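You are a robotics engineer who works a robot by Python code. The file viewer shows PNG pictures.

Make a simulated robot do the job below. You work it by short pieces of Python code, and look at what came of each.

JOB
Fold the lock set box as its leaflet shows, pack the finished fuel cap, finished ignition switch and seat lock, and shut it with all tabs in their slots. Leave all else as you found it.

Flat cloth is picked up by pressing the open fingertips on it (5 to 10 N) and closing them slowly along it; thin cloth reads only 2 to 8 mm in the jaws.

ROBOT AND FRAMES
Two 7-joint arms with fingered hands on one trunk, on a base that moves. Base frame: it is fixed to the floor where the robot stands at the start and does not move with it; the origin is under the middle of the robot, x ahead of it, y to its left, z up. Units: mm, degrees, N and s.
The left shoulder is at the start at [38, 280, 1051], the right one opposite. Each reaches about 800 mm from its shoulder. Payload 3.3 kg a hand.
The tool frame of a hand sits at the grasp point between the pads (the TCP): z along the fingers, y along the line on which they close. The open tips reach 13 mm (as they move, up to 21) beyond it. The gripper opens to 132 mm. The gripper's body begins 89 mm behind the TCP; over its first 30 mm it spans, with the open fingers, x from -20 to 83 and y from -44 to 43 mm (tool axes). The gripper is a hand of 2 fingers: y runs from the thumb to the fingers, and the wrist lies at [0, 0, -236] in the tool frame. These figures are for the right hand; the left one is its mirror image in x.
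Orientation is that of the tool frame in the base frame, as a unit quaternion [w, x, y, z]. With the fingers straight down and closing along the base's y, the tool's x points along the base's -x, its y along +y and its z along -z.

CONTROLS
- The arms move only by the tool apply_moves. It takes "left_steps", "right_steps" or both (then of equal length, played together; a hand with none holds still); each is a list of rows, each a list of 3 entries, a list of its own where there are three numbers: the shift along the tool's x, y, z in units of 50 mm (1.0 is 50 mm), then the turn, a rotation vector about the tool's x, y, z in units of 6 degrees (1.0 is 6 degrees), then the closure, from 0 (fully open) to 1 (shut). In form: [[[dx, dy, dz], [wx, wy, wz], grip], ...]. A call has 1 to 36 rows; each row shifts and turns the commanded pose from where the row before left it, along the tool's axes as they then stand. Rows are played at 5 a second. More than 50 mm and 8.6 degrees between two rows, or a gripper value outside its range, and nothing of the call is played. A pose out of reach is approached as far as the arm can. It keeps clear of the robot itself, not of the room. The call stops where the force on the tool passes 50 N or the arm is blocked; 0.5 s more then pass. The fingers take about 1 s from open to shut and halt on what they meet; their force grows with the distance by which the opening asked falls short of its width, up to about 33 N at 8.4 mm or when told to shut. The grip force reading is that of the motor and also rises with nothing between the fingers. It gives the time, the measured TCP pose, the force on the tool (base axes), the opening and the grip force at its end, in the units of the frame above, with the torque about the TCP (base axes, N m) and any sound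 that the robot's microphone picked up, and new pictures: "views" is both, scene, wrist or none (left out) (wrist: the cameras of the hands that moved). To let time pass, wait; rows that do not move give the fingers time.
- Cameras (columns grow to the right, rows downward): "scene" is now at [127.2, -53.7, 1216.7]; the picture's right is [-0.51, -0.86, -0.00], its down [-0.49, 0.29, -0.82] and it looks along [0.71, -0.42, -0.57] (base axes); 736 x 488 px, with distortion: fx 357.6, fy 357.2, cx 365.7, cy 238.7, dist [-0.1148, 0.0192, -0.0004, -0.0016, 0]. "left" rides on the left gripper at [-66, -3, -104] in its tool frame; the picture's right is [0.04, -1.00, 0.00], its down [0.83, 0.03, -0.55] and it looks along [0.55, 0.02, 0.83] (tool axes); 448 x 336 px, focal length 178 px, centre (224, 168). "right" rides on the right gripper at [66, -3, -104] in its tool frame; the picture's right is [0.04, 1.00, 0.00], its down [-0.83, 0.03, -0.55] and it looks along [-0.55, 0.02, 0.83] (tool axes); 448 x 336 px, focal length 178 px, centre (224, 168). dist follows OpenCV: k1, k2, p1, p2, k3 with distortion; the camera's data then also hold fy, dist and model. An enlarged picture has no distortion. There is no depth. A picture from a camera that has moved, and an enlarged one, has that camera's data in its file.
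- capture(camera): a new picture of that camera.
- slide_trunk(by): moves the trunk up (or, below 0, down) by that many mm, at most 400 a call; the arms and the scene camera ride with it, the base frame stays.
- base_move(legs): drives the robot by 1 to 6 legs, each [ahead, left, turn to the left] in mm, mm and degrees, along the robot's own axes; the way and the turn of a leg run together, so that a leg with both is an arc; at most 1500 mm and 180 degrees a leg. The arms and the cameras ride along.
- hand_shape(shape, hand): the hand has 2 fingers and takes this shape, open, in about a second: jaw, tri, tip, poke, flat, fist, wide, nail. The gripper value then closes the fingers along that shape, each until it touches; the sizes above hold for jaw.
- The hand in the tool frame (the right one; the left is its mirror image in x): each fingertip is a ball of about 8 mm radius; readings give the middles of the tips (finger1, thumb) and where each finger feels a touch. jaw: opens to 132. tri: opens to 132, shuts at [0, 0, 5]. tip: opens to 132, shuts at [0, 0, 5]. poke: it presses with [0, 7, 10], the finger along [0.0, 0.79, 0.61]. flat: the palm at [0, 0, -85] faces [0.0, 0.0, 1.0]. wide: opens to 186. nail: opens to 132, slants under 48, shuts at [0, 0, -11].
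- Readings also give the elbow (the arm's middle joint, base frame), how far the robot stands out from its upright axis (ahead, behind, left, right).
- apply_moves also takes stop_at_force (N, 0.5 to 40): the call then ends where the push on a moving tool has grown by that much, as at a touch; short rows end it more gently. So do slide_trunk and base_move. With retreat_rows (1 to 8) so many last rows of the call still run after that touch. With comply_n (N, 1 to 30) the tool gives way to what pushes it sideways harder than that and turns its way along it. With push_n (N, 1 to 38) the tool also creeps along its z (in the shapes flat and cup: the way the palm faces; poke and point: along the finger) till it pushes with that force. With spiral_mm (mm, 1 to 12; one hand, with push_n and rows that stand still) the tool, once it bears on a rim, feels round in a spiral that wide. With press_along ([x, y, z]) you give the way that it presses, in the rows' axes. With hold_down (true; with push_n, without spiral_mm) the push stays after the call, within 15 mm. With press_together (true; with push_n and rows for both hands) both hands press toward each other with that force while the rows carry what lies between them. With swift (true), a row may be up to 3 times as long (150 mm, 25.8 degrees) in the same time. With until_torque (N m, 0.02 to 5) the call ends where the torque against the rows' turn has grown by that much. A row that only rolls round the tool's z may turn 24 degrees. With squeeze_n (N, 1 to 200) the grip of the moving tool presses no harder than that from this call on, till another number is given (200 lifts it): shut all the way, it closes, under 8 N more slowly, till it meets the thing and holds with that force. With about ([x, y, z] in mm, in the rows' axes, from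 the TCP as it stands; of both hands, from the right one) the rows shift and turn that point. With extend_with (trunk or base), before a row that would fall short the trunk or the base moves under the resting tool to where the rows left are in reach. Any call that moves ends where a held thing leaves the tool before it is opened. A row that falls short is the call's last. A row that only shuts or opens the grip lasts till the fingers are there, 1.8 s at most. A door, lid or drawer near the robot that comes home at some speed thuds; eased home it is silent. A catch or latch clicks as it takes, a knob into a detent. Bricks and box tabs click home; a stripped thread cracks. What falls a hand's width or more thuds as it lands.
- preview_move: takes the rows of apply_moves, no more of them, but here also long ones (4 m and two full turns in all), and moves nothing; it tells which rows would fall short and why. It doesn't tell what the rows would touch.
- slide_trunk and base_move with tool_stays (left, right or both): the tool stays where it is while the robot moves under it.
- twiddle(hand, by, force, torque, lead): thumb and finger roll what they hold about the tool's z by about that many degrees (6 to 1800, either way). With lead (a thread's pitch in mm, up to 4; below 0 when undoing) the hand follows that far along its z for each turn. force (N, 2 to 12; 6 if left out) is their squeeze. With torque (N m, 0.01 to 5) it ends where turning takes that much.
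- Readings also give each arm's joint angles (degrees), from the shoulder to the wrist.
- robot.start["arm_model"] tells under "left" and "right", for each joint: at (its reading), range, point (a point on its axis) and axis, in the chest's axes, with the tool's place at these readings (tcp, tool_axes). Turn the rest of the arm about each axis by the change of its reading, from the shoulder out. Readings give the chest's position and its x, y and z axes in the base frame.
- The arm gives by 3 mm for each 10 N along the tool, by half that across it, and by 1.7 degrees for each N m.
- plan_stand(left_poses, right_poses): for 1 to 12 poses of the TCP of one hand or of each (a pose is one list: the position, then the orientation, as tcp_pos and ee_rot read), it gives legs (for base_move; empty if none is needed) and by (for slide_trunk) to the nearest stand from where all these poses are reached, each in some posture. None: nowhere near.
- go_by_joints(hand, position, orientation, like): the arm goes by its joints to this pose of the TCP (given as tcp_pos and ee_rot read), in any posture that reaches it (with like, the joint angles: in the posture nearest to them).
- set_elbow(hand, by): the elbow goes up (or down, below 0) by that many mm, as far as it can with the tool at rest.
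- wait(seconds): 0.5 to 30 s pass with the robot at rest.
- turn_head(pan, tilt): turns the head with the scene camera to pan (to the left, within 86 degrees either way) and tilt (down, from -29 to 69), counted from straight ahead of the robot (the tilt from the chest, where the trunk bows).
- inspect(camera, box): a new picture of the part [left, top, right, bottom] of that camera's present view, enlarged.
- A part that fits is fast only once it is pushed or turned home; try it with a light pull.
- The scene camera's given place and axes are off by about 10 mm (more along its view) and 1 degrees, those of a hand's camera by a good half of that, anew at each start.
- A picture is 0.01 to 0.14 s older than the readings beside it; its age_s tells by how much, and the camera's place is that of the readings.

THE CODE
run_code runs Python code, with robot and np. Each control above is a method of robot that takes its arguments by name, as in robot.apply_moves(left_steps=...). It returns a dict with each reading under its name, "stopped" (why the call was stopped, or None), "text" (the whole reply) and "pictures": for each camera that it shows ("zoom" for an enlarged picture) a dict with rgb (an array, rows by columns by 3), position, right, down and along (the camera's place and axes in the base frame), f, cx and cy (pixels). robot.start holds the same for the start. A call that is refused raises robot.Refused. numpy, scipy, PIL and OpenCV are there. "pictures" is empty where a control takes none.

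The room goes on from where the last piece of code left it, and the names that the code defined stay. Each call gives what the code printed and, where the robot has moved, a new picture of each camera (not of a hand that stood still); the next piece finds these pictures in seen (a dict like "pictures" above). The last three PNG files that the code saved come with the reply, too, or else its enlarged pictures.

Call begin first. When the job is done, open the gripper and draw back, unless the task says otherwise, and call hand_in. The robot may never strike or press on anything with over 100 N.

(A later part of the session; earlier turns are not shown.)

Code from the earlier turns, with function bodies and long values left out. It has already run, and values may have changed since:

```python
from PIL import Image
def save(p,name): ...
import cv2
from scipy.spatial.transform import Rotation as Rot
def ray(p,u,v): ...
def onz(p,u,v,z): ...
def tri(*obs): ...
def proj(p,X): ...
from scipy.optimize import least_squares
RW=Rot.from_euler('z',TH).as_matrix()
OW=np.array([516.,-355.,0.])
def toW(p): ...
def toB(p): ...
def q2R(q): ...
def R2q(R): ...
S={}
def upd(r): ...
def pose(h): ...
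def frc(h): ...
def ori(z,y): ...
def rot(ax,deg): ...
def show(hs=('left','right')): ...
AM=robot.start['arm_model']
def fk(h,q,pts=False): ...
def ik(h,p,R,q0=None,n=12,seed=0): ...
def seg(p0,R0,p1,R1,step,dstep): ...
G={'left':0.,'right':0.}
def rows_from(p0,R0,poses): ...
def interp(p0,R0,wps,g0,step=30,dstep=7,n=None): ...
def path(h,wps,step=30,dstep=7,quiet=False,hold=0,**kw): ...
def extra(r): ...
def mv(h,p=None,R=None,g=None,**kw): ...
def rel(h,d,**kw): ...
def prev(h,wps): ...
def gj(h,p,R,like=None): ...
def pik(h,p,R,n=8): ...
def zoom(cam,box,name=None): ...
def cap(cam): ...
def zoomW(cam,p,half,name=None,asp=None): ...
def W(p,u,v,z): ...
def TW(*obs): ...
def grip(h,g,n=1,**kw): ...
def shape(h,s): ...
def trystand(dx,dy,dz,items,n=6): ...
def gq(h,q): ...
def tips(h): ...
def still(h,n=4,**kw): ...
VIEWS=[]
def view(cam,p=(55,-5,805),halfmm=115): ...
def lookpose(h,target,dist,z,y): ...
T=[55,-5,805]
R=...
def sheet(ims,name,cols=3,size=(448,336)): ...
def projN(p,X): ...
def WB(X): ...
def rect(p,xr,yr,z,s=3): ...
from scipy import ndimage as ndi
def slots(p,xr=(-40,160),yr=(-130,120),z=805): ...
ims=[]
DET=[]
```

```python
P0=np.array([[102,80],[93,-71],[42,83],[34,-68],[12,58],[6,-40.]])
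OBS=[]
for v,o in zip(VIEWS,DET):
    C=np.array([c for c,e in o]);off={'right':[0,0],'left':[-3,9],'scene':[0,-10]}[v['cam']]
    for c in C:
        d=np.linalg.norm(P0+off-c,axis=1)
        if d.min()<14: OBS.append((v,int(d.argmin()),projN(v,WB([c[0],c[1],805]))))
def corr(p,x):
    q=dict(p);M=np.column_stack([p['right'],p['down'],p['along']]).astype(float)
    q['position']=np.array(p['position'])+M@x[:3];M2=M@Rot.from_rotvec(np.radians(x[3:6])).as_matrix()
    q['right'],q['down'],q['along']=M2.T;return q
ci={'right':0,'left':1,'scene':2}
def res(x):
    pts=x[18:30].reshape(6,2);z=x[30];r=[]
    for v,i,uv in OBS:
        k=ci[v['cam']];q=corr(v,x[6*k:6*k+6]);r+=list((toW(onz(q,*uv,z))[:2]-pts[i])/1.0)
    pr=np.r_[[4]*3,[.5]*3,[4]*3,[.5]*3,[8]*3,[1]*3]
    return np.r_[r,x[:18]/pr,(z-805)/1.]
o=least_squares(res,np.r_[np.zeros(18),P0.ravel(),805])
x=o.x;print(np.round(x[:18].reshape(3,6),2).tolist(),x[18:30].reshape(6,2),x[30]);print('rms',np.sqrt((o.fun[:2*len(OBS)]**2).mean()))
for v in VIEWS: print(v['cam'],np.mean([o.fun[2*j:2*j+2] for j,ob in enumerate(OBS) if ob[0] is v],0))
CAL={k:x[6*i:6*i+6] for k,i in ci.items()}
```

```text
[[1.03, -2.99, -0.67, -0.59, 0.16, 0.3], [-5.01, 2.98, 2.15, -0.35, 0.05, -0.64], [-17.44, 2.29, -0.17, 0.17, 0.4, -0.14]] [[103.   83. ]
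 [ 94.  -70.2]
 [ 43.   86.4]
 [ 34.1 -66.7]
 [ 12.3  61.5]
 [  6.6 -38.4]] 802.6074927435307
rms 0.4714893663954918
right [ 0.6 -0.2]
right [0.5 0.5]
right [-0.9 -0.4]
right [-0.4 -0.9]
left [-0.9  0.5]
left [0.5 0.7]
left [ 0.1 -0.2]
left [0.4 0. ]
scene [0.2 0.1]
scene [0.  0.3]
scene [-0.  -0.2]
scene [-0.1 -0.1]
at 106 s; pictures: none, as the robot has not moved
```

```python
def cap(cam):
    c=corr(robot.capture(camera=cam)['pictures'][cam],CAL[cam]);c['cam']=cam;return c
def zoom(cam,box,name=None):
    z=corr(robot.inspect(camera=cam,box=[int(b) for b in box])['pictures']['zoom'],CAL[cam]);z['cam']=cam
    if name: save(z,name)
    return z
ZT=803.
pts=x[18:30].reshape(6,2)
ang=np.degrees(np.arctan2(-(pts[0]-pts[1]+pts[2]-pts[3])[0],(pts[0]-pts[1]+pts[2]-pts[3])[1]));ctr=pts[:4].mean(0);print(ang,ctr)
Rb=rot([0,0,1],ang)[:2,:2]
print((pts-ctr)@Rb)
def gridimg(p,xr,yr,z,name,s=3,ctr=(0,0),ang=0,gs=20,marks=()):
    xs=np.arange(xr[1],xr[0],-1/s);ys=np.arange(yr[1],yr[0],-1/s);X,Y=np.meshgrid(xs,ys,indexing='ij')
    P=np.stack([X,Y],-1)@rot([0,0,1],ang)[:2,:2].T+np.array(ctr)
    uv=projN(p,WB(np.concatenate([P,np.full(X.shape+(1,),z)],-1))).astype(np.float32)
    im=cv2.remap(np.asarray(p['rgb']).astype(np.uint8),uv[...,0],uv[...,1],cv2.INTER_CUBIC)
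    for gx in range(int(np.ceil(xr[0]/gs))*gs,int(xr[1])+1,gs):
        v=int(round((xr[1]-gx)*s));cv2.putText(im,str(gx),(2,v+4),0,0.4,(255,255,0),1)
        for gy in range(int(np.ceil(yr[0]/gs))*gs,int(yr[1])+1,gs):
            cv2.drawMarker(im,(int(round((yr[1]-gy)*s)),v),(0,0,255),cv2.MARKER_CROSS,5,1)
    for gy in range(int(np.ceil(yr[0]/gs))*gs,int(yr[1])+1,gs): cv2.putText(im,str(gy),(int((yr[1]-gy)*s)-12,12),0,0.4,(255,255,0),1)
    if name: Image.fromarray(im).save(name)
    return im
z=zoomW('scene',[160,0,803],175)
_=gridimg(z,(-90,330),(-260,260),803,'a.png',s=3,ctr=ctr,ang=ang)
z=zoomW('scene',[60,170,803],70)
_=gridimg(z,(-80,80),(60,260),803,'b.png',s=5,ctr=ctr,ang=ang,gs=10)
```

```text
-3.3586143154503945 [68.5  8.2]
[[ 30.1  76.8]
 [ 30.  -76.7]
 [-30.1  76.7]
 [-30.  -76.7]
 [-59.3  50. ]
 [-59.1 -50.1]]
at 106 s; pictures: a.png, b.png
```

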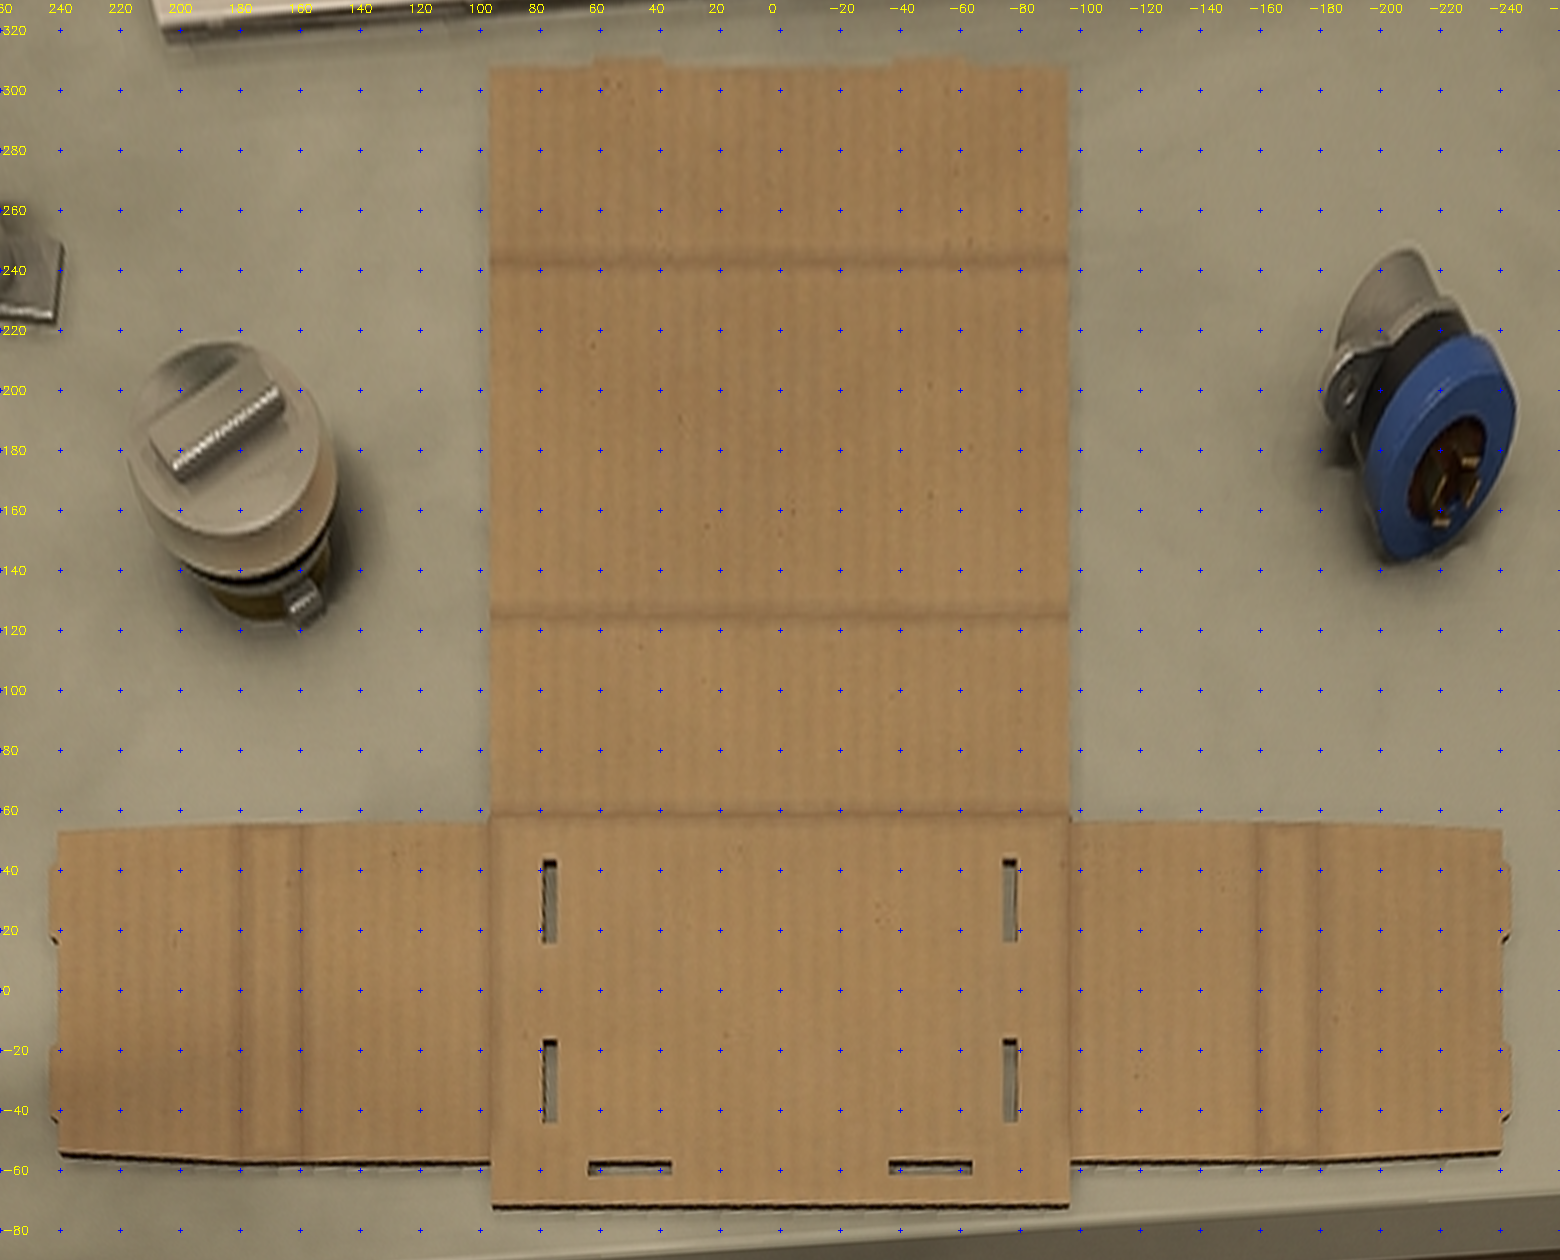

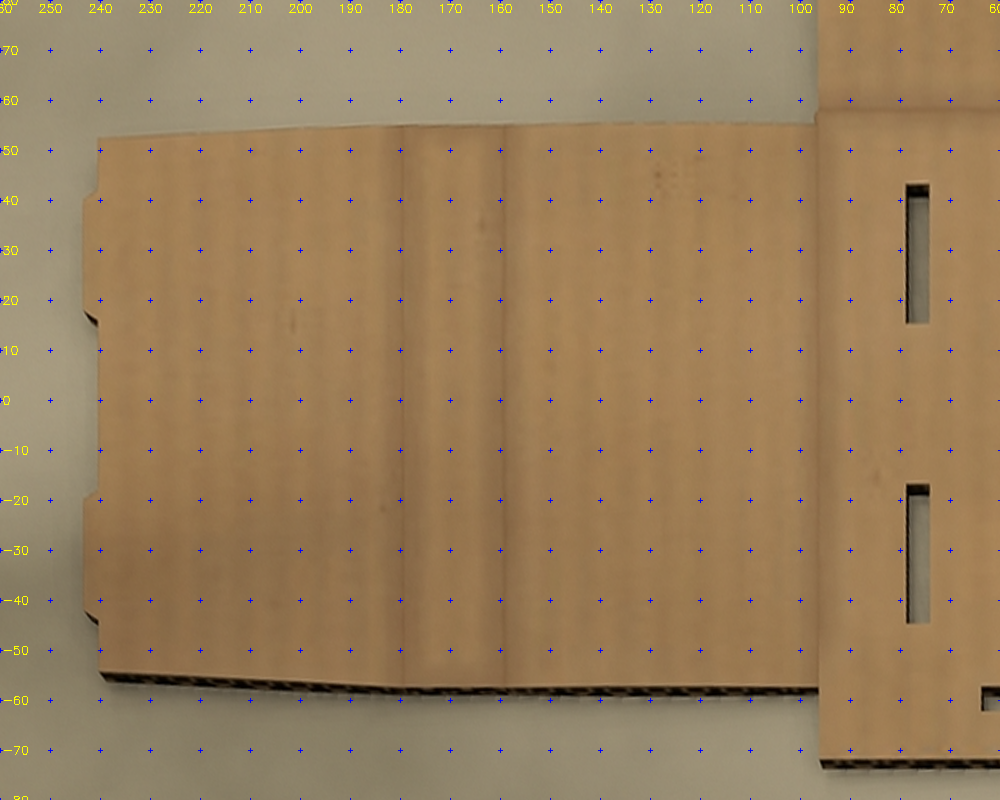

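```python
def path2(wl,wr,step=30,dstep=7,hold=0,quiet=False,**kw):
    PL,PR=[],[];cl=pose('left');cr=pose('right');sl,sr=cl,cr;gl,gr=G['left'],G['right']
    for a,b in zip(wl,wr):
        n=max(len(interp(*cl,[a],gl,step,dstep)),len(interp(*cr,[b],gr,step,dstep)))
        PL+=interp(*cl,[a],gl,n=n);PR+=interp(*cr,[b],gr,n=n);cl=PL[-1][:2];cr=PR[-1][:2];gl=PL[-1][2];gr=PR[-1][2]
    PL+=[PL[-1]]*hold;PR+=[PR[-1]]*hold
    rl=rows_from(*sl,PL);rr=rows_from(*sr,PR)
    for i in range(0,len(rl),36):
        r=upd(robot.apply_moves(left_steps=rl[i:i+36],right_steps=rr[i:i+36],**kw));G['left']=gl;G['right']=gr
        if r['stopped']:break
    extra(r)
    if not quiet: show()
    return r
RL=ori([0.6,0,-0.8],[0,-1,0]);RR=ori([0.6,0,-0.8],[0,1,0])
def at(ball,R,off=(0,0,5)): return np.array(ball,float)-R@np.array(off,float)
path2([(at([152,130,840],RL),RL,0.97)],[(at([145,-122,840],RR),RR,0.97)],hold=3)
print(tips('left'),tips('right'))
```

```text
left p [147.8 129.8 843.9] z [0.6, -0.0, -0.8] y [-0.01, -1.0, -0.0] F [ 0.9 -0.  -0.2] w 72.3 g 0.1 q [110, 7, -120, 80, -55, -15, 73]
right p [ 141.  -122.   842.2] z [0.6, 0.0, -0.8] y [-0.0, 1.0, 0.0] F [-0.5  0.3  0.3] w 62.4 g 0.1 q [110, 6, -120, 81, -55, -15, 76]
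[array([150.3,  96.6, 839.4]), array([151.1, 193.3, 840.5])] [array([143. , -90.4, 838.3]), array([ 144.4, -170.4,  837.4])]
at 109 s; pictures: scene, right, left
```

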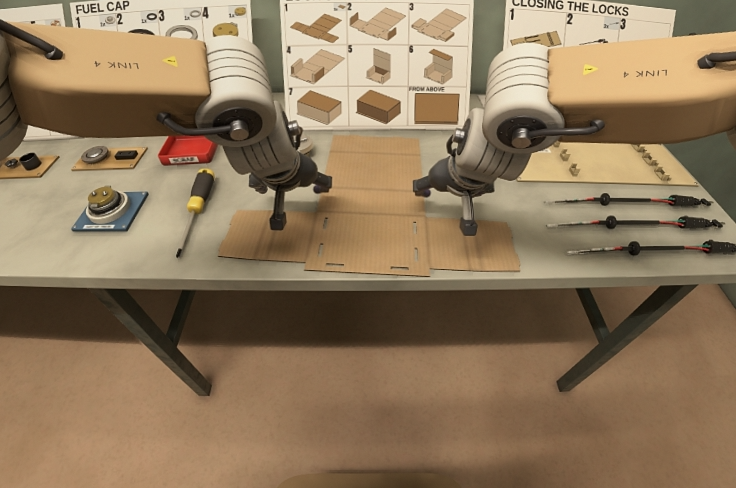

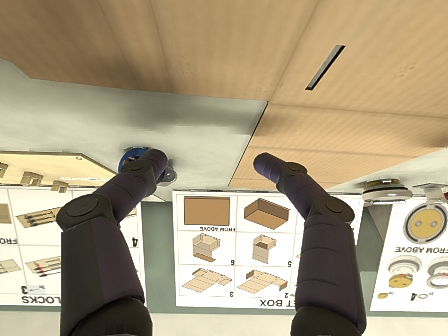

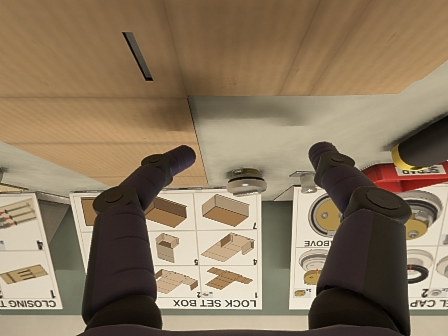

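```python
for i in range(3):
    r=upd(robot.apply_moves(left_steps=[[[0,0,0],[0,0,0],0.97]]*3,right_steps=[[[0,0,0],[0,0,0],0.97]]*3))
    print(S['time_s'],S['left_width'],S['right_width'],S['left_fingertips'],S['right_fingertips'],r.get('left_touch'),r.get('right_touch'))
```

```text
112.4 13.8 10.4 [[0.5, 9.4, 5.7], [0.6, -21.4, 5.2]] [[0.3, 9.5, 4.8], [-0.2, -16.6, 5.4]] None None
113.7 3.6 4.0 [[-0.7, 9.6, 5.3], [-0.3, -10.6, 5.3]] [[0.3, 9.5, 4.8], [0.0, -10.6, 4.9]] None None
114.5 4.4 4.0 [[-0.7, 9.6, 5.3], [-0.3, -10.6, 5.3]] [[0.3, 9.5, 4.8], [0.0, -10.6, 4.9]] None None
at 114 s; pictures: scene, right, left
```

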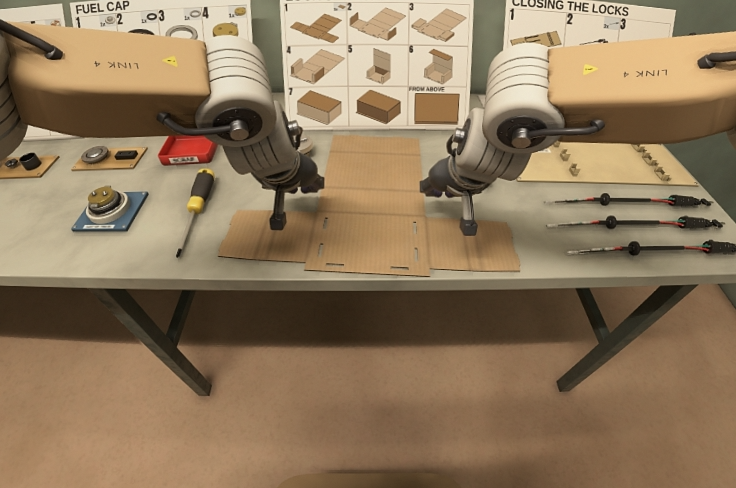

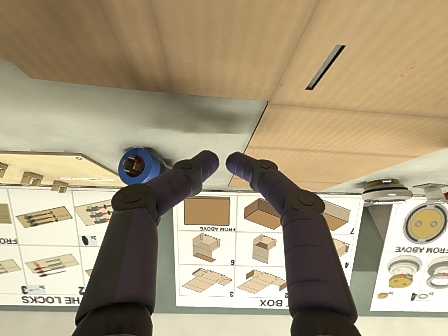

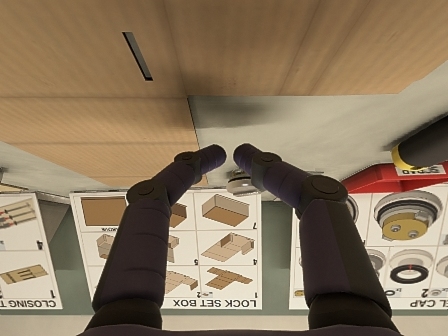

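```python
def mf(h): return RW.T@np.array(S.get(h+'_mean force',S[h+'_force']))
def touch(h,d,dist,F=3,want=2.5,step=2.5):
    d=np.array(d,float);d/=np.linalg.norm(d)
    still(h,4);f0=mf(h)
    r=rel(h,d*dist,step=step,stop_at_force=F,quiet=True)
    if not r['stopped']: print('no touch');show(h);return False
    for i in range(6):
        still(h,4);f=-(mf(h)-f0)@d
        if f>=want-0.5:break
        rel(h,d*min(1.0,(want-f)*0.3+0.2),quiet=True)
    print(h,'touch F',mf(h)-f0,'tips',tips(h),S.get(h+'_touch'));return True
touch('left',[0,0,-1],36);touch('right',[0,0,-1],36)
```

```text
> stopped in row 14 (left hand): the force on the tool changed by as much as was asked; the commanded pose now lies on the row's line, as far along as the tool got
left touch F [-1.   0.7  4.3] tips [array([149.3, 119.9, 810.1]), array([149.1, 138.6, 812.2])] [[-5.0, 7.5, 14.0], [-5.0, -12.7, 13.9]]
   > stopped in row 14 (right hand): the force on the tool changed by as much as was asked; the commanded pose now lies on the row's line, as far along as the tool got
right touch F [-0.1 -0.6  2.9] tips [array([ 143.1, -111. ,  811. ]), array([ 144.1, -130.2,  810.7])] [None, [5.2, -10.9, 15.4]]
at 129 s; pictures: scene, right, left
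```

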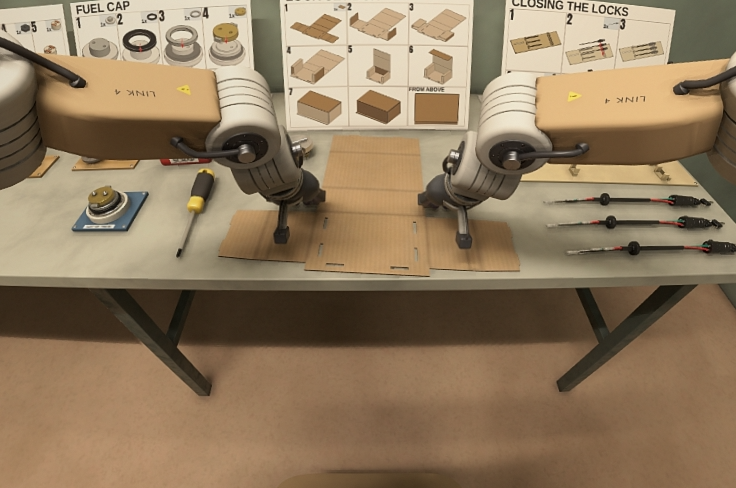

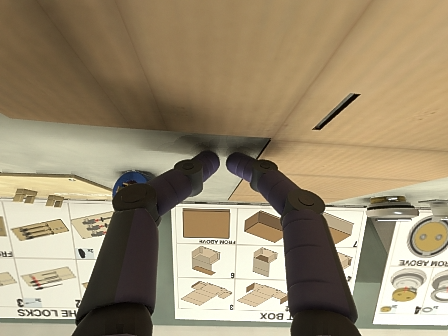

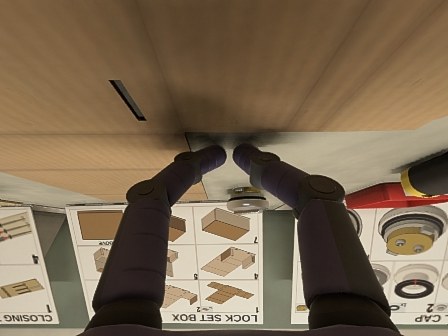

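```python
def rel2(dl,dr,**kw):
    return path2([(pose('left')[0]+np.array(dl,float),)],[(pose('right')[0]+np.array(dr,float),)],**kw)
rel2([-39,0,0],[-33.5,0,0],step=4,hold=3)
print(tips('left'),tips('right'))
```

```text
left p [109.6 131.4 815.1] z [0.6, -0.0, -0.8] y [-0.0, -1.0, -0.0] F [1.  0.2 1. ] w 3.6 g 0.0 q [107, 9, -119, 90, -57, -23, 80]
right p [ 106.  -121.   815.1] z [0.6, 0.0, -0.8] y [-0.0, 1.0, 0.0] F [0.  0.5 5.3] w 3.0 g 0.2 q [107, 8, -119, 90, -57, -23, 82]
[array([112.1, 121.8, 810.4]), array([112.5, 140.9, 810.8])] [array([ 108.6, -111.5,  811.1]), array([ 109.3, -131.3,  811.4])]
at 132 s; pictures: scene, right, left
```

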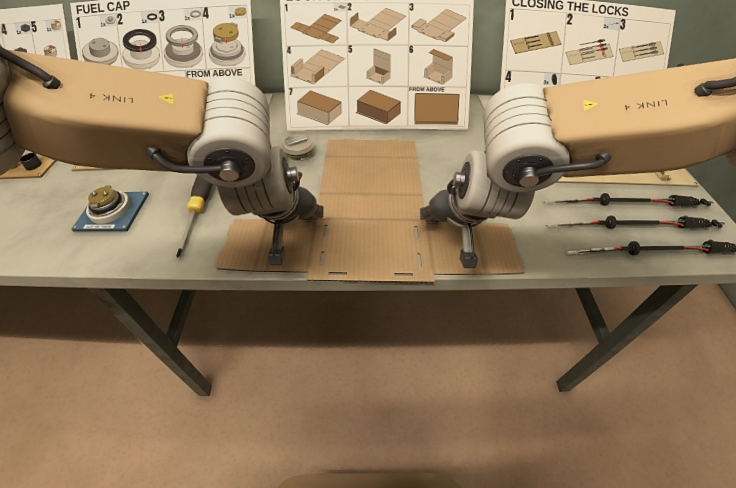

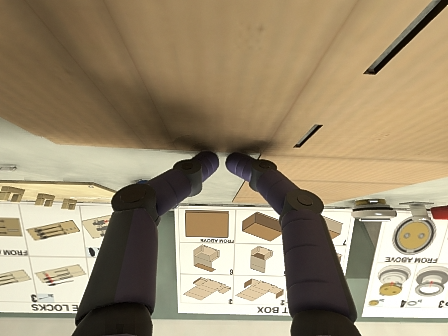

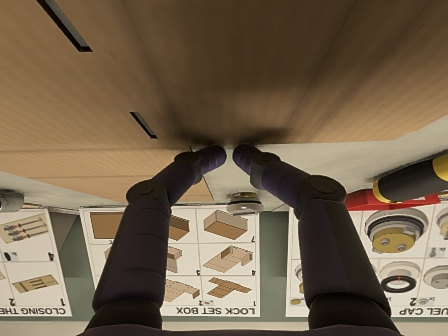

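```python
SL=np.array([[30,76.7],[30,-76.7],[-30,76.7],[-30,-76.7],[-59.2,50],[-59.2,-50]])
def blank(guess,ang0=0,cam='scene',z=None,half=110):
    z=z or zoomW(cam,[guess[0],guess[1],803],half)
    o,im=slots(z,(guess[0]-100,guess[0]+90),(guess[1]-125,guess[1]+125),803)
    C=np.array([c for c,e in o]);g=np.array(guess,float);a=ang0
    for it in range(3):
        Pm=SL@rot([0,0,1],a)[:2,:2].T+g;pr=[(i,np.linalg.norm(C-Pm[i],axis=1).argmin()) for i in range(6) if np.linalg.norm(C-Pm[i],axis=1).min()<(16 if it==0 else 4)]
        A=SL[[i for i,j in pr]];B=C[[j for i,j in pr]];Am,Bm=A-A.mean(0),B-B.mean(0)
        a=np.degrees(np.arctan2((Am[:,0]*Bm[:,1]-Am[:,1]*Bm[:,0]).sum(),(Am*Bm).sum()));g=B.mean(0)-A.mean(0)@rot([0,0,1],a)[:2,:2].T
    print('blank',g,round(a,2),'n',len(pr),'err',np.abs(A@rot([0,0,1],a)[:2,:2].T+g-B).max().round(2));return g,a
BC,BA=blank([47,5])
rel2([-37,0,0],[-35,0,0],step=4,hold=3)
BC,BA=blank([11,3])
z=zoomW('scene',[10,0,803],175,'a.png')
```

```text
blank [54.   5.6] -0.91 n 6 err 0.27
left p [ 71.2 130.4 815.6] z [0.6, -0.0, -0.8] y [-0.0, -1.0, -0.0] F [-0.1 -0.   2.1] w 4.6 g 0.0 q [108, 10, -119, 100, -61, -27, 89]
right p [  71.3 -121.5  814. ] z [0.6, 0.0, -0.8] y [-0.0, 1.0, 0.0] F [0.6 0.6 3.9] w 4.3 g 0.1 q [108, 8, -118, 99, -62, -27, 90]
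blank [17.5  6. ] -0.17 n 6 err 0.26
at 135 s; pictures: scene, right, left, a.png
```

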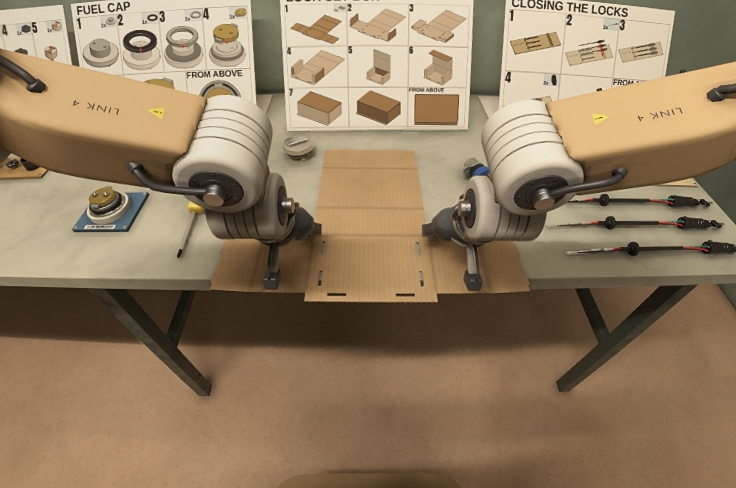

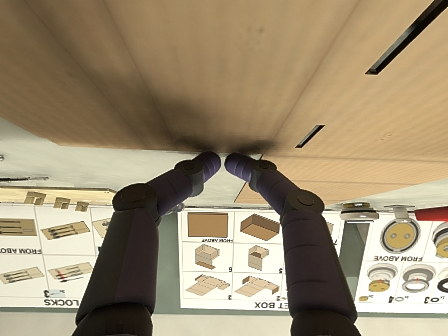

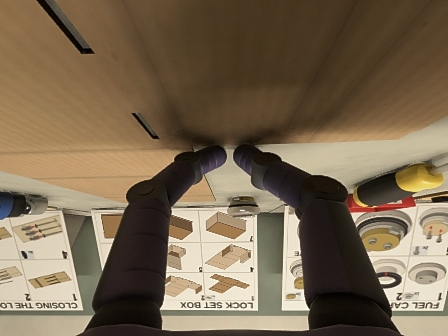

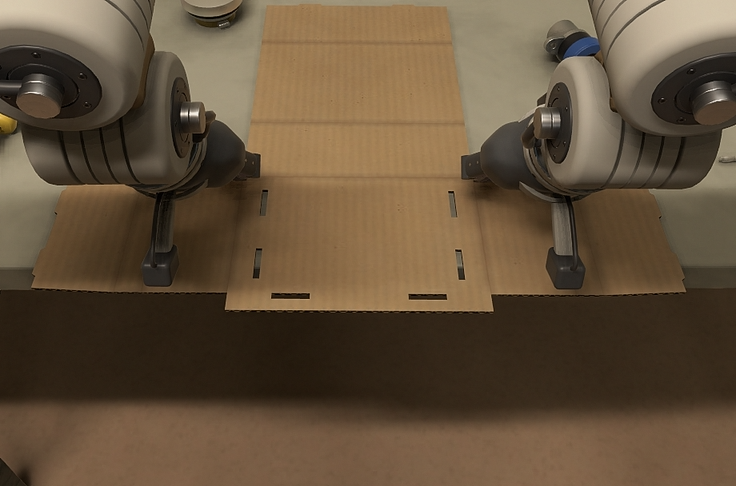

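```python
print(W(z,12,268,800),W(z,720,266,800))
rel2([-10,0,0],[-10,0,0],step=4,hold=3)
rel2([6,0,3],[6,0,3],step=4,quiet=True)
rel2([0,0,70],[0,0,70],step=20,quiet=True)
path2([([-20,280,960],ori([0.6,-0.2,-0.8],[-0.3,-1,0]))],[([-20,-280,960],ori([0.6,0.2,-0.8],[-0.3,1,0]))])
BC,BA=blank([8,6])
z=zoomW('scene',[10,0,803],200,'a.png')
```

```text
[-15.9 267.4 800. ] [ -11.3 -269.6  800. ]
left p [ 62.7 130.1 815.1] z [0.6, -0.0, -0.8] y [-0.0, -1.0, -0.0] F [ 2.  -1.6  4.2] w 2.7 g 0.1 q [108, 10, -118, 103, -63, -28, 91]
right p [  61.7 -121.   813.8] z [0.6, 0.0, -0.8] y [-0.0, 1.0, -0.0] F [ 2.3 -1.6  3.9] w 3.9 g 0.0 q [108, 8, -118, 102, -64, -28, 93]
left p [-19.4 281.5 959.8] z [0.59, -0.2, -0.78] y [-0.3, -0.95, 0.02] F [-0.3  1.2 -0.1] w 4.2 g 0.0 q [134, 62, -110, 136, -66, -7, 57]
right p [ -18.6 -280.6  961.8] z [0.59, 0.19, -0.78] y [-0.3, 0.96, 0.01] F [-0.3 -1.4  0.8] w 5.0 g 0.1 q [136, 61, -112, 136, -65, -7, 59]
blank [8.4 5.3] -0.1 n 6 err 0.31
at 141 s; pictures: scene, right, left, a.png
```

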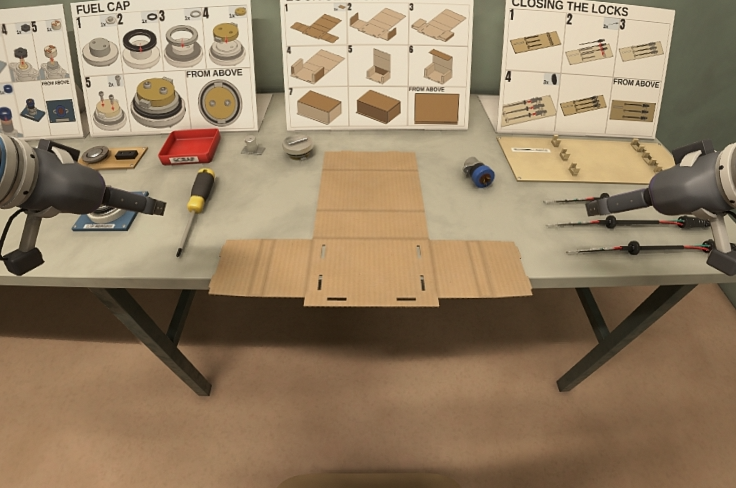

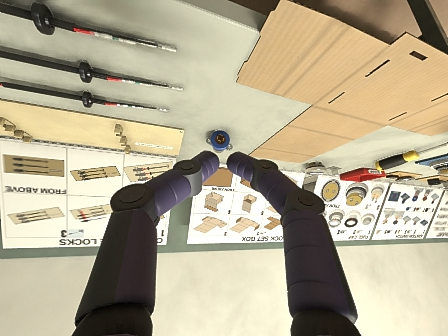

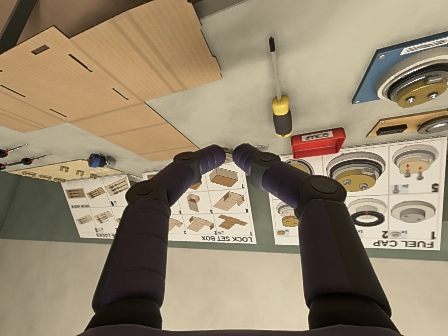

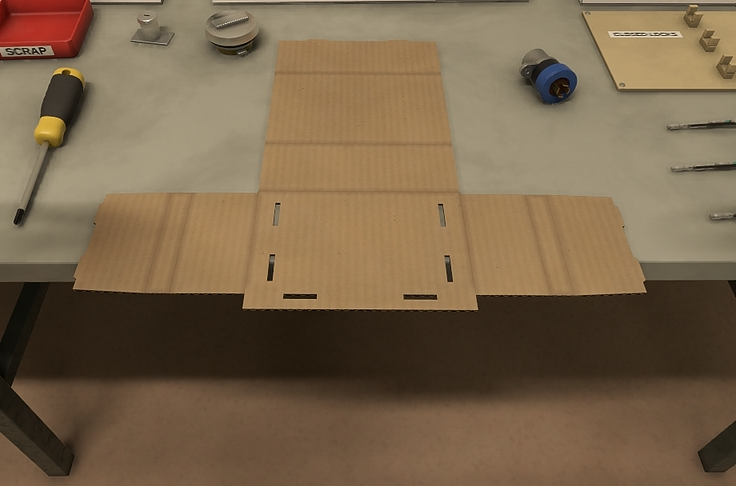

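```python
print('cap now',W(z,232,30,825),'lock',W(z,150,37,803),'switch',W(z,550,78,820), 'driver tip',W(z,19,220,803))
RU=ori([1,0,0],[0,0,1])
for h,s in(('left',1),('right',-1)):
    o=ik(h,np.array([-110,s*230,830.]),RU,q0=np.array([-10,10,-52,110,52,0,-15.]),n=1);print(o)
qa=np.array(S['left_joint angles']);qb=o[0][2]
for t in np.linspace(0,1,9):
    q=qa+(qb-qa)*t;p,R,P=fk('left',q,True);print(q.round(),p,np.round(R[:,2],2).tolist(),'el',P[3],'wr',P[5])
```

```text
cap now [304.4 154.3 825. ] lock [321.5 260.6 803. ] switch [ 222.3 -207.9  820. ] driver tip [ 29.6 317.1 803. ]
[(np.float64(0.054174616877632684), np.float64(13.592525460830785), array([-27.9,  25.3, -45.9, 130.4,  50.2,   4.4,  -5.6]))]
[(np.float64(0.05365286650421256), np.float64(13.759994142716977), array([-28.3,  25.1, -45.8, 130.2,  50.4,   4.9,  -5.4]))]
[ 134.   62. -110.  136.  -66.   -7.   57.] [-22.3 282.  961.2] [0.59, -0.2, -0.78] el [-287.7  524.5 1198.9] wr [-162.5  329.3 1145.4]
[ 114.   57. -102.  135.  -51.   -6.   50.] [-61.2 170.1 908.5] [0.38, -0.5, -0.78] el [-244.4  510.3 1158.3] wr [-151.   287.5 1093. ]
[ 93.  52. -94. 134. -37.  -4.  42.] [-119.1   69.6  892.8] [0.15, -0.76, -0.64] el [-216.9  494.8 1098.8] wr [-155.6  248.5 1043. ]
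[ 73.  48. -86. 134. -22.  -3.  34.] [-167.8   -5.   917.6] [0.02, -0.94, -0.35] el [-213.2  478.1 1027.6] wr [-171.4  216.3 1000.3]
[ 53.  43. -78. 133.  -8.  -1.  26.] [-181.7  -41.5  964.5] [0.05, -1.0, -0.0] el [-237.5  460.5  955. ] wr [-192.4  194.6  964.8]
[ 33.  39. -70. 132.   7.   0.  18.] [-153.9  -32.5  999.3] [0.26, -0.92, 0.28] el [-289.5  442.2  892.5] wr [-215.8  185.5  932.1]
[ 12.  34. -62. 132.  21.   2.  10.] [-105.2   22.2  989.5] [0.59, -0.71, 0.39] el [-364.2  423.3  850.8] wr [-244.5  189.6  897.5]
[ -8.  30. -54. 131.  36.   3.   2.] [-77.3 115.1 924.8] [0.88, -0.38, 0.27] el [-452.7  404.2  838.2] wr [-286.   205.5  860.6]
[-28.  25. -46. 130.  50.   5.  -5.] [-111.6  231.7  829. ] [1.0, 0.01, 0.0] el [-543.   384.8  858.7] wr [-347.9  230.   828.9]
at 141 s; pictures: none, as the robot has not moved
```

```python
def ike(h,p,R,q0,ez,w=0.3):
    rg=np.array(AM[h]['range']);mid=rg.mean(1);half=(rg[:,1]-rg[:,0])/2
    def f(q):
        a,b,P=fk(h,q,True);return np.r_[a-p,200*Rot.from_matrix(b@R.T).as_rotvec(),w*0.1*(P[3][2]-ez),3*((q-mid)/half)**3]
    o=least_squares(f,np.clip(q0,rg[:,0]+1,rg[:,1]-1),bounds=(rg[:,0],rg[:,1]),max_nfev=80);return o.x,np.linalg.norm(o.fun[:6])
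q=qa;WP=[]
for p,z,y,ez in [([10,250,960],[0.8,-0.2,-0.55],[0,-1,0.4],1130),([20,230,960],[0.9,-0.25,-0.3],[0,-1,0.8],1030),([10,230,940],[1,-0.2,-0.1],[0,-1,1.5],930),([-40,230,900],[1,-0.1,0],[0,-0.3,1],860),([-100,230,850],[1,0,0],[0,0,1],840)]:
    q,e=ike('left',np.array(p,float),ori(z,y),q,ez,1);WP.append(q);print(q.round(),round(e,1),fk('left',q,True)[2][3])
```

```text
[104.  59. -85. 143. -72. -38.  90.] 0.3 [-245.6  515.9 1134.1]
[ 58.  67. -63. 144. -20. -60.  46.] 0.1 [-296.6  538.  1030. ]
[ 31.  52. -76. 142.  65. -43. -23.] 0.3 [-315.9  491.6  924.8]
[ -3.  37. -55. 140.  59. -20. -22.] 0.2 [-430.3  436.1  853.4]
[-21.  29. -53. 134.  58.  -0.  -9.] 0.1 [-513.5  399.2  851.7]
at 141 s; pictures: none, as the robot has not moved
```

```python
upd(robot.base_move(legs=[[-90,0,0]]));print(toW(S['chest position']))
MIR=np.diag([1,-1,1.])
def mirR(R): return ori(MIR@R[:,2],MIR@R[:,1])
def mirp(p): return np.array([p[0],10-p[1],p[2]],float)
for h in('left','right'):
    q=np.array(S[h+'_joint angles'])
    for p,z,y,ez in [([-20,260,960],[0.8,-0.2,-0.55],[0,-1,0.4],1130),([-10,240,960],[0.9,-0.25,-0.3],[0,-1,0.8],1030),([-20,240,940],[1,-0.2,-0.1],[0,-1,1.5],930),([-60,235,910],[1,-0.1,0],[0,-0.3,1],860),([-120,230,860],[1,0,0],[0,0,1],850)]:
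        p=np.array(p,float);R=ori(z,y)
        if h=='right':p,R=mirp(p),mirR(R)
        q,e=ike(h,p,R,q,ez,1)
        gj(h,p,R,like=q);q=np.array(S[h+'_joint angles'])
upd(robot.turn_head(pan=0,tilt=45));
```

```text
[-519.7   -0.6 1101.6]
left p [-19.7 260.4 958.5] z [0.8, -0.2, -0.56] y [0.01, -0.93, 0.36] F [ 0.3  0.3 -0.8] w 4.2 g 0.0 q [102, 60, -90, 127, -56, -35, 69]
left p [ -9.5 240.3 959.4] z [0.92, -0.26, -0.31] y [-0.01, -0.78, 0.63] F [-0.5 -0.3 -0.6] w 4.2 g 0.0 q [60, 63, -62, 130, -20, -50, 42]
left p [-20.7 239.7 940. ] z [0.98, -0.2, -0.1] y [-0.03, -0.55, 0.83] F [-0.3  0.9 -0.6] w 4.2 g 0.0 q [31, 53, -59, 129, 36, -43, 3]
left p [-61.9 235.1 910.7] z [0.99, -0.1, -0.0] y [-0.03, -0.28, 0.96] F [ 0.2 -0.   0.8] w 4.2 g 0.2 q [7, 36, -48, 130, 48, -29, -8]
left p [-120.1  230.6  860.1] z [1.0, -0.0, -0.0] y [0.0, -0.0, 1.0] F [-0.8  0.4 -0.1] w 4.2 g 0.0 q [-6, 29, -53, 129, 58, -13, -4]
right p [ -18.8 -250.9  959.5] z [0.81, 0.2, -0.56] y [0.02, 0.93, 0.36] F [ 0.4 -0.2  0.2] w 5.0 g 0.1 q [99, 57, -86, 128, -60, -38, 72]
right p [ -10.1 -230.   960.8] z [0.92, 0.25, -0.31] y [-0.01, 0.78, 0.63] F [-0.2 -1.3  0.3] w 5.0 g 0.1 q [61, 61, -63, 131, -21, -53, 43]
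right p [ -20.1 -229.8  941.2] z [0.97, 0.2, -0.1] y [-0.03, 0.55, 0.83] F [1.  0.3 0.1] w 5.0 g 0.1 q [31, 50, -60, 129, 38, -45, -1]
right p [ -59.8 -224.1  910.8] z [0.99, 0.1, -0.01] y [-0.02, 0.28, 0.96] F [ 0.1 -0.3  0. ] w 5.0 g 0.1 q [9, 34, -51, 130, 52, -29, -12]
right p [-120.6 -219.   860.5] z [1.0, 0.0, -0.0] y [0.0, -0.0, 1.0] F [ 0.1 -0.2 -0.8] w 4.9 g 0.1 q [-5, 26, -55, 128, 60, -12, -6]
at 157 s; pictures: scene, right, left
```

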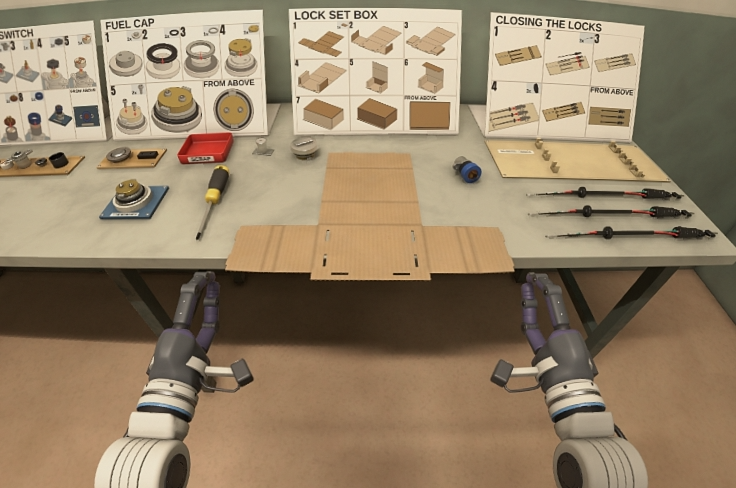

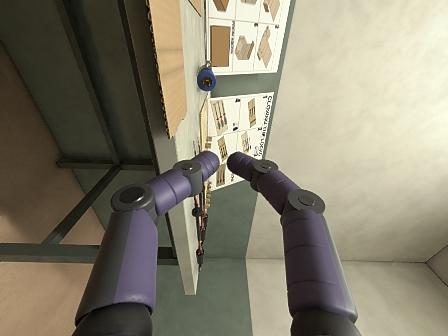

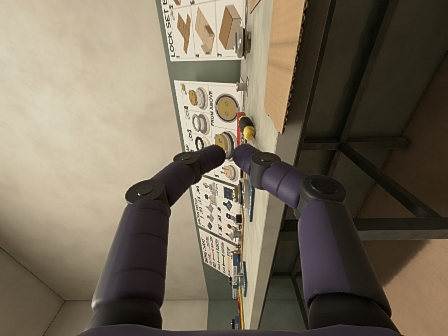

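```python
BC,BA=blank([8,5])
def Bw(x,y,z): 
    v=rot([0,0,1],BA)@np.array([x,y,0.]);return np.array([BC[0]+v[0],BC[1]+v[1],z])
def track(h,p,R,n=2,tol=0.6,**kw):
    for i in range(n):
        still(h,3);p0,R0=pose(h)
        if np.linalg.norm(p0-p)<tol and np.degrees(Rot.from_matrix(R0.T@R).magnitude())<0.5:break
        mv(h,p,R,quiet=True,**kw)
YG=216.
path2([(Bw(-85,YG,802),RU,0.8)],[(Bw(-85,-YG,802),RU,0.8)],hold=5)
print(tips('left'),tips('right'))
def mark(p,pts,name=None,col=(255,0,0),sc=1):
    im=np.ascontiguousarray(np.asarray(p['rgb']).astype(np.uint8))
    if sc!=1: im=cv2.resize(im,None,fx=sc,fy=sc,interpolation=cv2.INTER_CUBIC)
    for X in pts:
        u,v=(projN(p,toB(X))+0.5)*sc-0.5;cv2.drawMarker(im,(int(round(u)),int(round(v))),col,cv2.MARKER_CROSS,7,1)
    if name: Image.fromarray(im).save(name)
    return im
ims=[]
for h,s in(('left',1),('right',-1)):
    zz=zoom(h,[124,50,324,200]);ims.append(mark(zz,tips(h)+[Bw(-54,s*240.3,801.5),Bw(-56.3,s*179.5,801.5),Bw(-56.3,s*159.5,801.5)],sc=2))
sheet(ims,'a.png',2,(896,672))
```

```text
blank [8.5 5.2] -0.15 n 6 err 0.21
left p [-76.7 221.  803. ] z [1.0, -0.0, -0.0] y [0.0, 0.0, 1.0] F [-0.1 -0.4 -0.3] w 26.1 g 0.0 q [0, 24, -52, 108, 53, -8, 10]
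right p [ -77.8 -211.8  801.1] z [1.0, -0.0, -0.0] y [0.0, 0.0, 1.0] F [-0.2  0.2  0.1] w 25.7 g 0.1 q [0, 22, -53, 108, 55, -8, 8]
[array([-71.9, 221.1, 824.1]), array([-71.2, 220.7, 780.5])] [array([ -73.1, -211.7,  822.1]), array([ -72.5, -211.9,  780.6])]
at 159 s; pictures: scene, right, left, a.png
```

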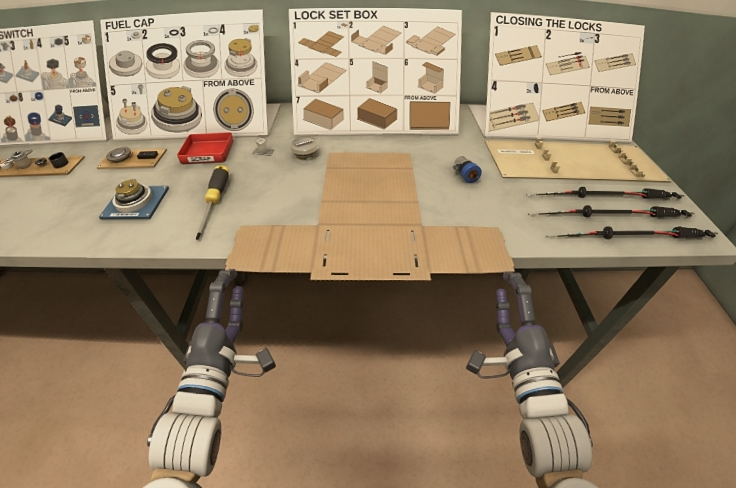

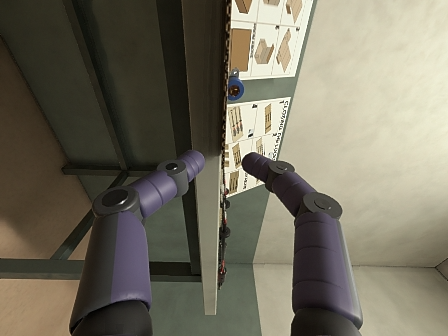

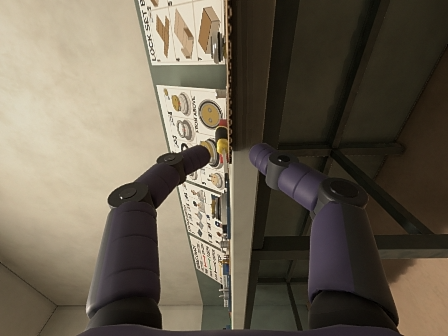

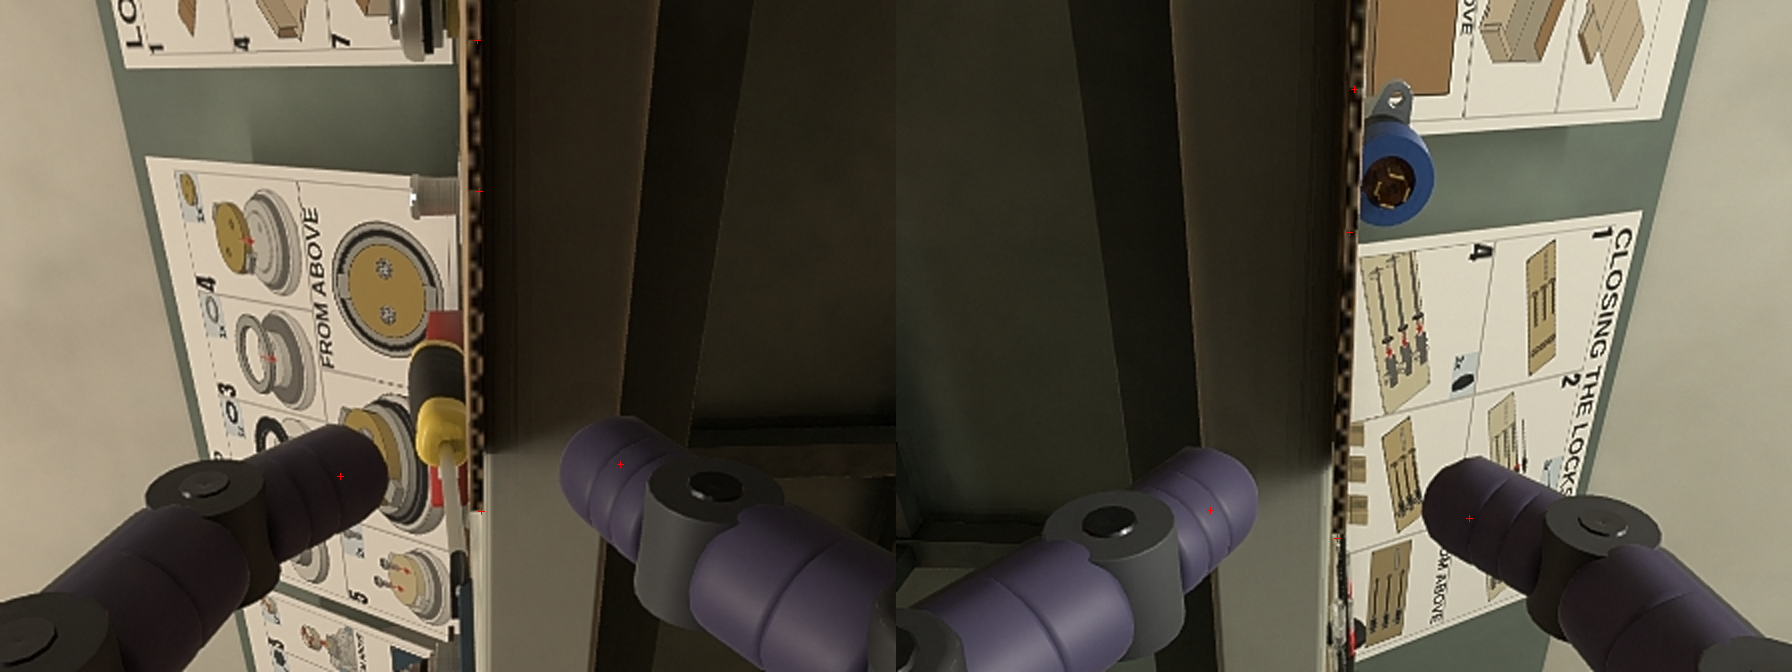

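```python
C={h:pose(h) for h in('left','right')}
def play(PL=None,PR=None,quiet=False,hold=0,**kw):
    args={}
    for h,P in(('left',PL),('right',PR)):
        if P is not None: args[h]=rows_from(*C[h],list(P)+[P[-1]]*hold)
    n=len(list(args.values())[0])
    for i in range(0,n,36):
        r=upd(robot.apply_moves(**{h+'_steps':a[i:i+36] for h,a in args.items()},**kw))
        if r['stopped']:break
    for h,P in(('left',PL),('right',PR)):
        if P is not None:
            G[h]=P[-1][2];C[h]=pose(h) if (r['stopped'] or 'out of reach' in r['text']) else P[-1][:2]
    extra(r)
    if not quiet:
        for h in args:
            p,R=pose(h);print(h,'p',p,'err',p-C[h][0],'F',mf(h) if hold>1 else frc(h),'M',np.round(RW.T@np.array(S[h+'_moment']),2).tolist(),'w',S[h+'_width'],'g',S[h+'_grip_force'],'q',np.round(S[h+'_joint angles']).astype(int).tolist())
    return r
def lin(h,p=None,R=None,g=None,n=None,step=10,dstep=6): return interp(*C[h],[(p,R,g)],G[h],step,dstep,n)
XG=-51.
play(lin('left',Bw(XG,YG,802),RU,n=6),lin('right',Bw(XG,-YG,802),RU,n=6),hold=3)
F0={h:mf(h) for h in C}
play(lin('left',g=0.93,n=1),lin('right',g=0.93,n=1),hold=3)
play(lin('left',g=1,n=1),lin('right',g=1,n=1),hold=5,squeeze_n=15)
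print(S['left_fingertips'],S['right_fingertips'],S.get('left_touch'),S.get('right_touch'))
z=zoomW('scene',[-10,0,803],175,'a.png')
```

```text
left p [-41.3 222.2 801.6] err [ 0.7  0.9 -0.4] F [ 0.3  0.1 -0.4] M [-0.02, -0.05, 0.02] w 26.1 g 0.2 q [5, 23, -50, 103, 50, -10, 13]
right p [ -40.7 -209.   803.9] err [2.4 1.6 1.9] F [ 0.2 -0.5  0.3] M [0.02, -0.03, -0.03] w 25.7 g 0.1 q [6, 20, -51, 102, 51, -10, 11]
left p [-41.4 222.3 801.5] err [ 0.5  0.9 -0.5] F [-0.1 -0.1  0.4] M [-0.04, -0.03, 0.03] w 8.5 g 1.1 q [5, 23, -50, 103, 50, -10, 13]
right p [ -40.8 -209.   803.8] err [2.3 1.6 1.8] F [-0.1  0.   0.2] M [-0.01, 0.02, 0.03] w 9.6 g 0.1 q [6, 20, -51, 102, 51, -10, 11]
   > stopped in row 1 (left hand): the held thing left the tool; the commanded pose is now the measured one
left p [-41.3 222.2 801.6] err [0. 0. 0.] F [-0.5 -0.2  0.3] M [0.02, 0.01, -0.03] w 5.3 g 14.4 q [5, 23, -50, 103, 50, -10, 13]
right p [ -40.8 -209.   803.7] err [0. 0. 0.] F [-0.6 -0.1  0.6] M [-0.03, 0.02, 0.0] w 0.0 g 2.9 q [6, 20, -51, 102, 51, -10, 11]
[[-0.2, 6.7, 3.2], [-0.1, -7.3, 3.4]] [[-0.4, 8.9, 6.5], [-0.4, -7.5, 6.0]] [[0.6, 0.4, 3.2], [0.9, -1.8, 3.4]] [[0.3, 1.9, 6.0], [-0.2, -1.5, 6.7]]
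at 164 s; pictures: scene, right, left, a.png
```

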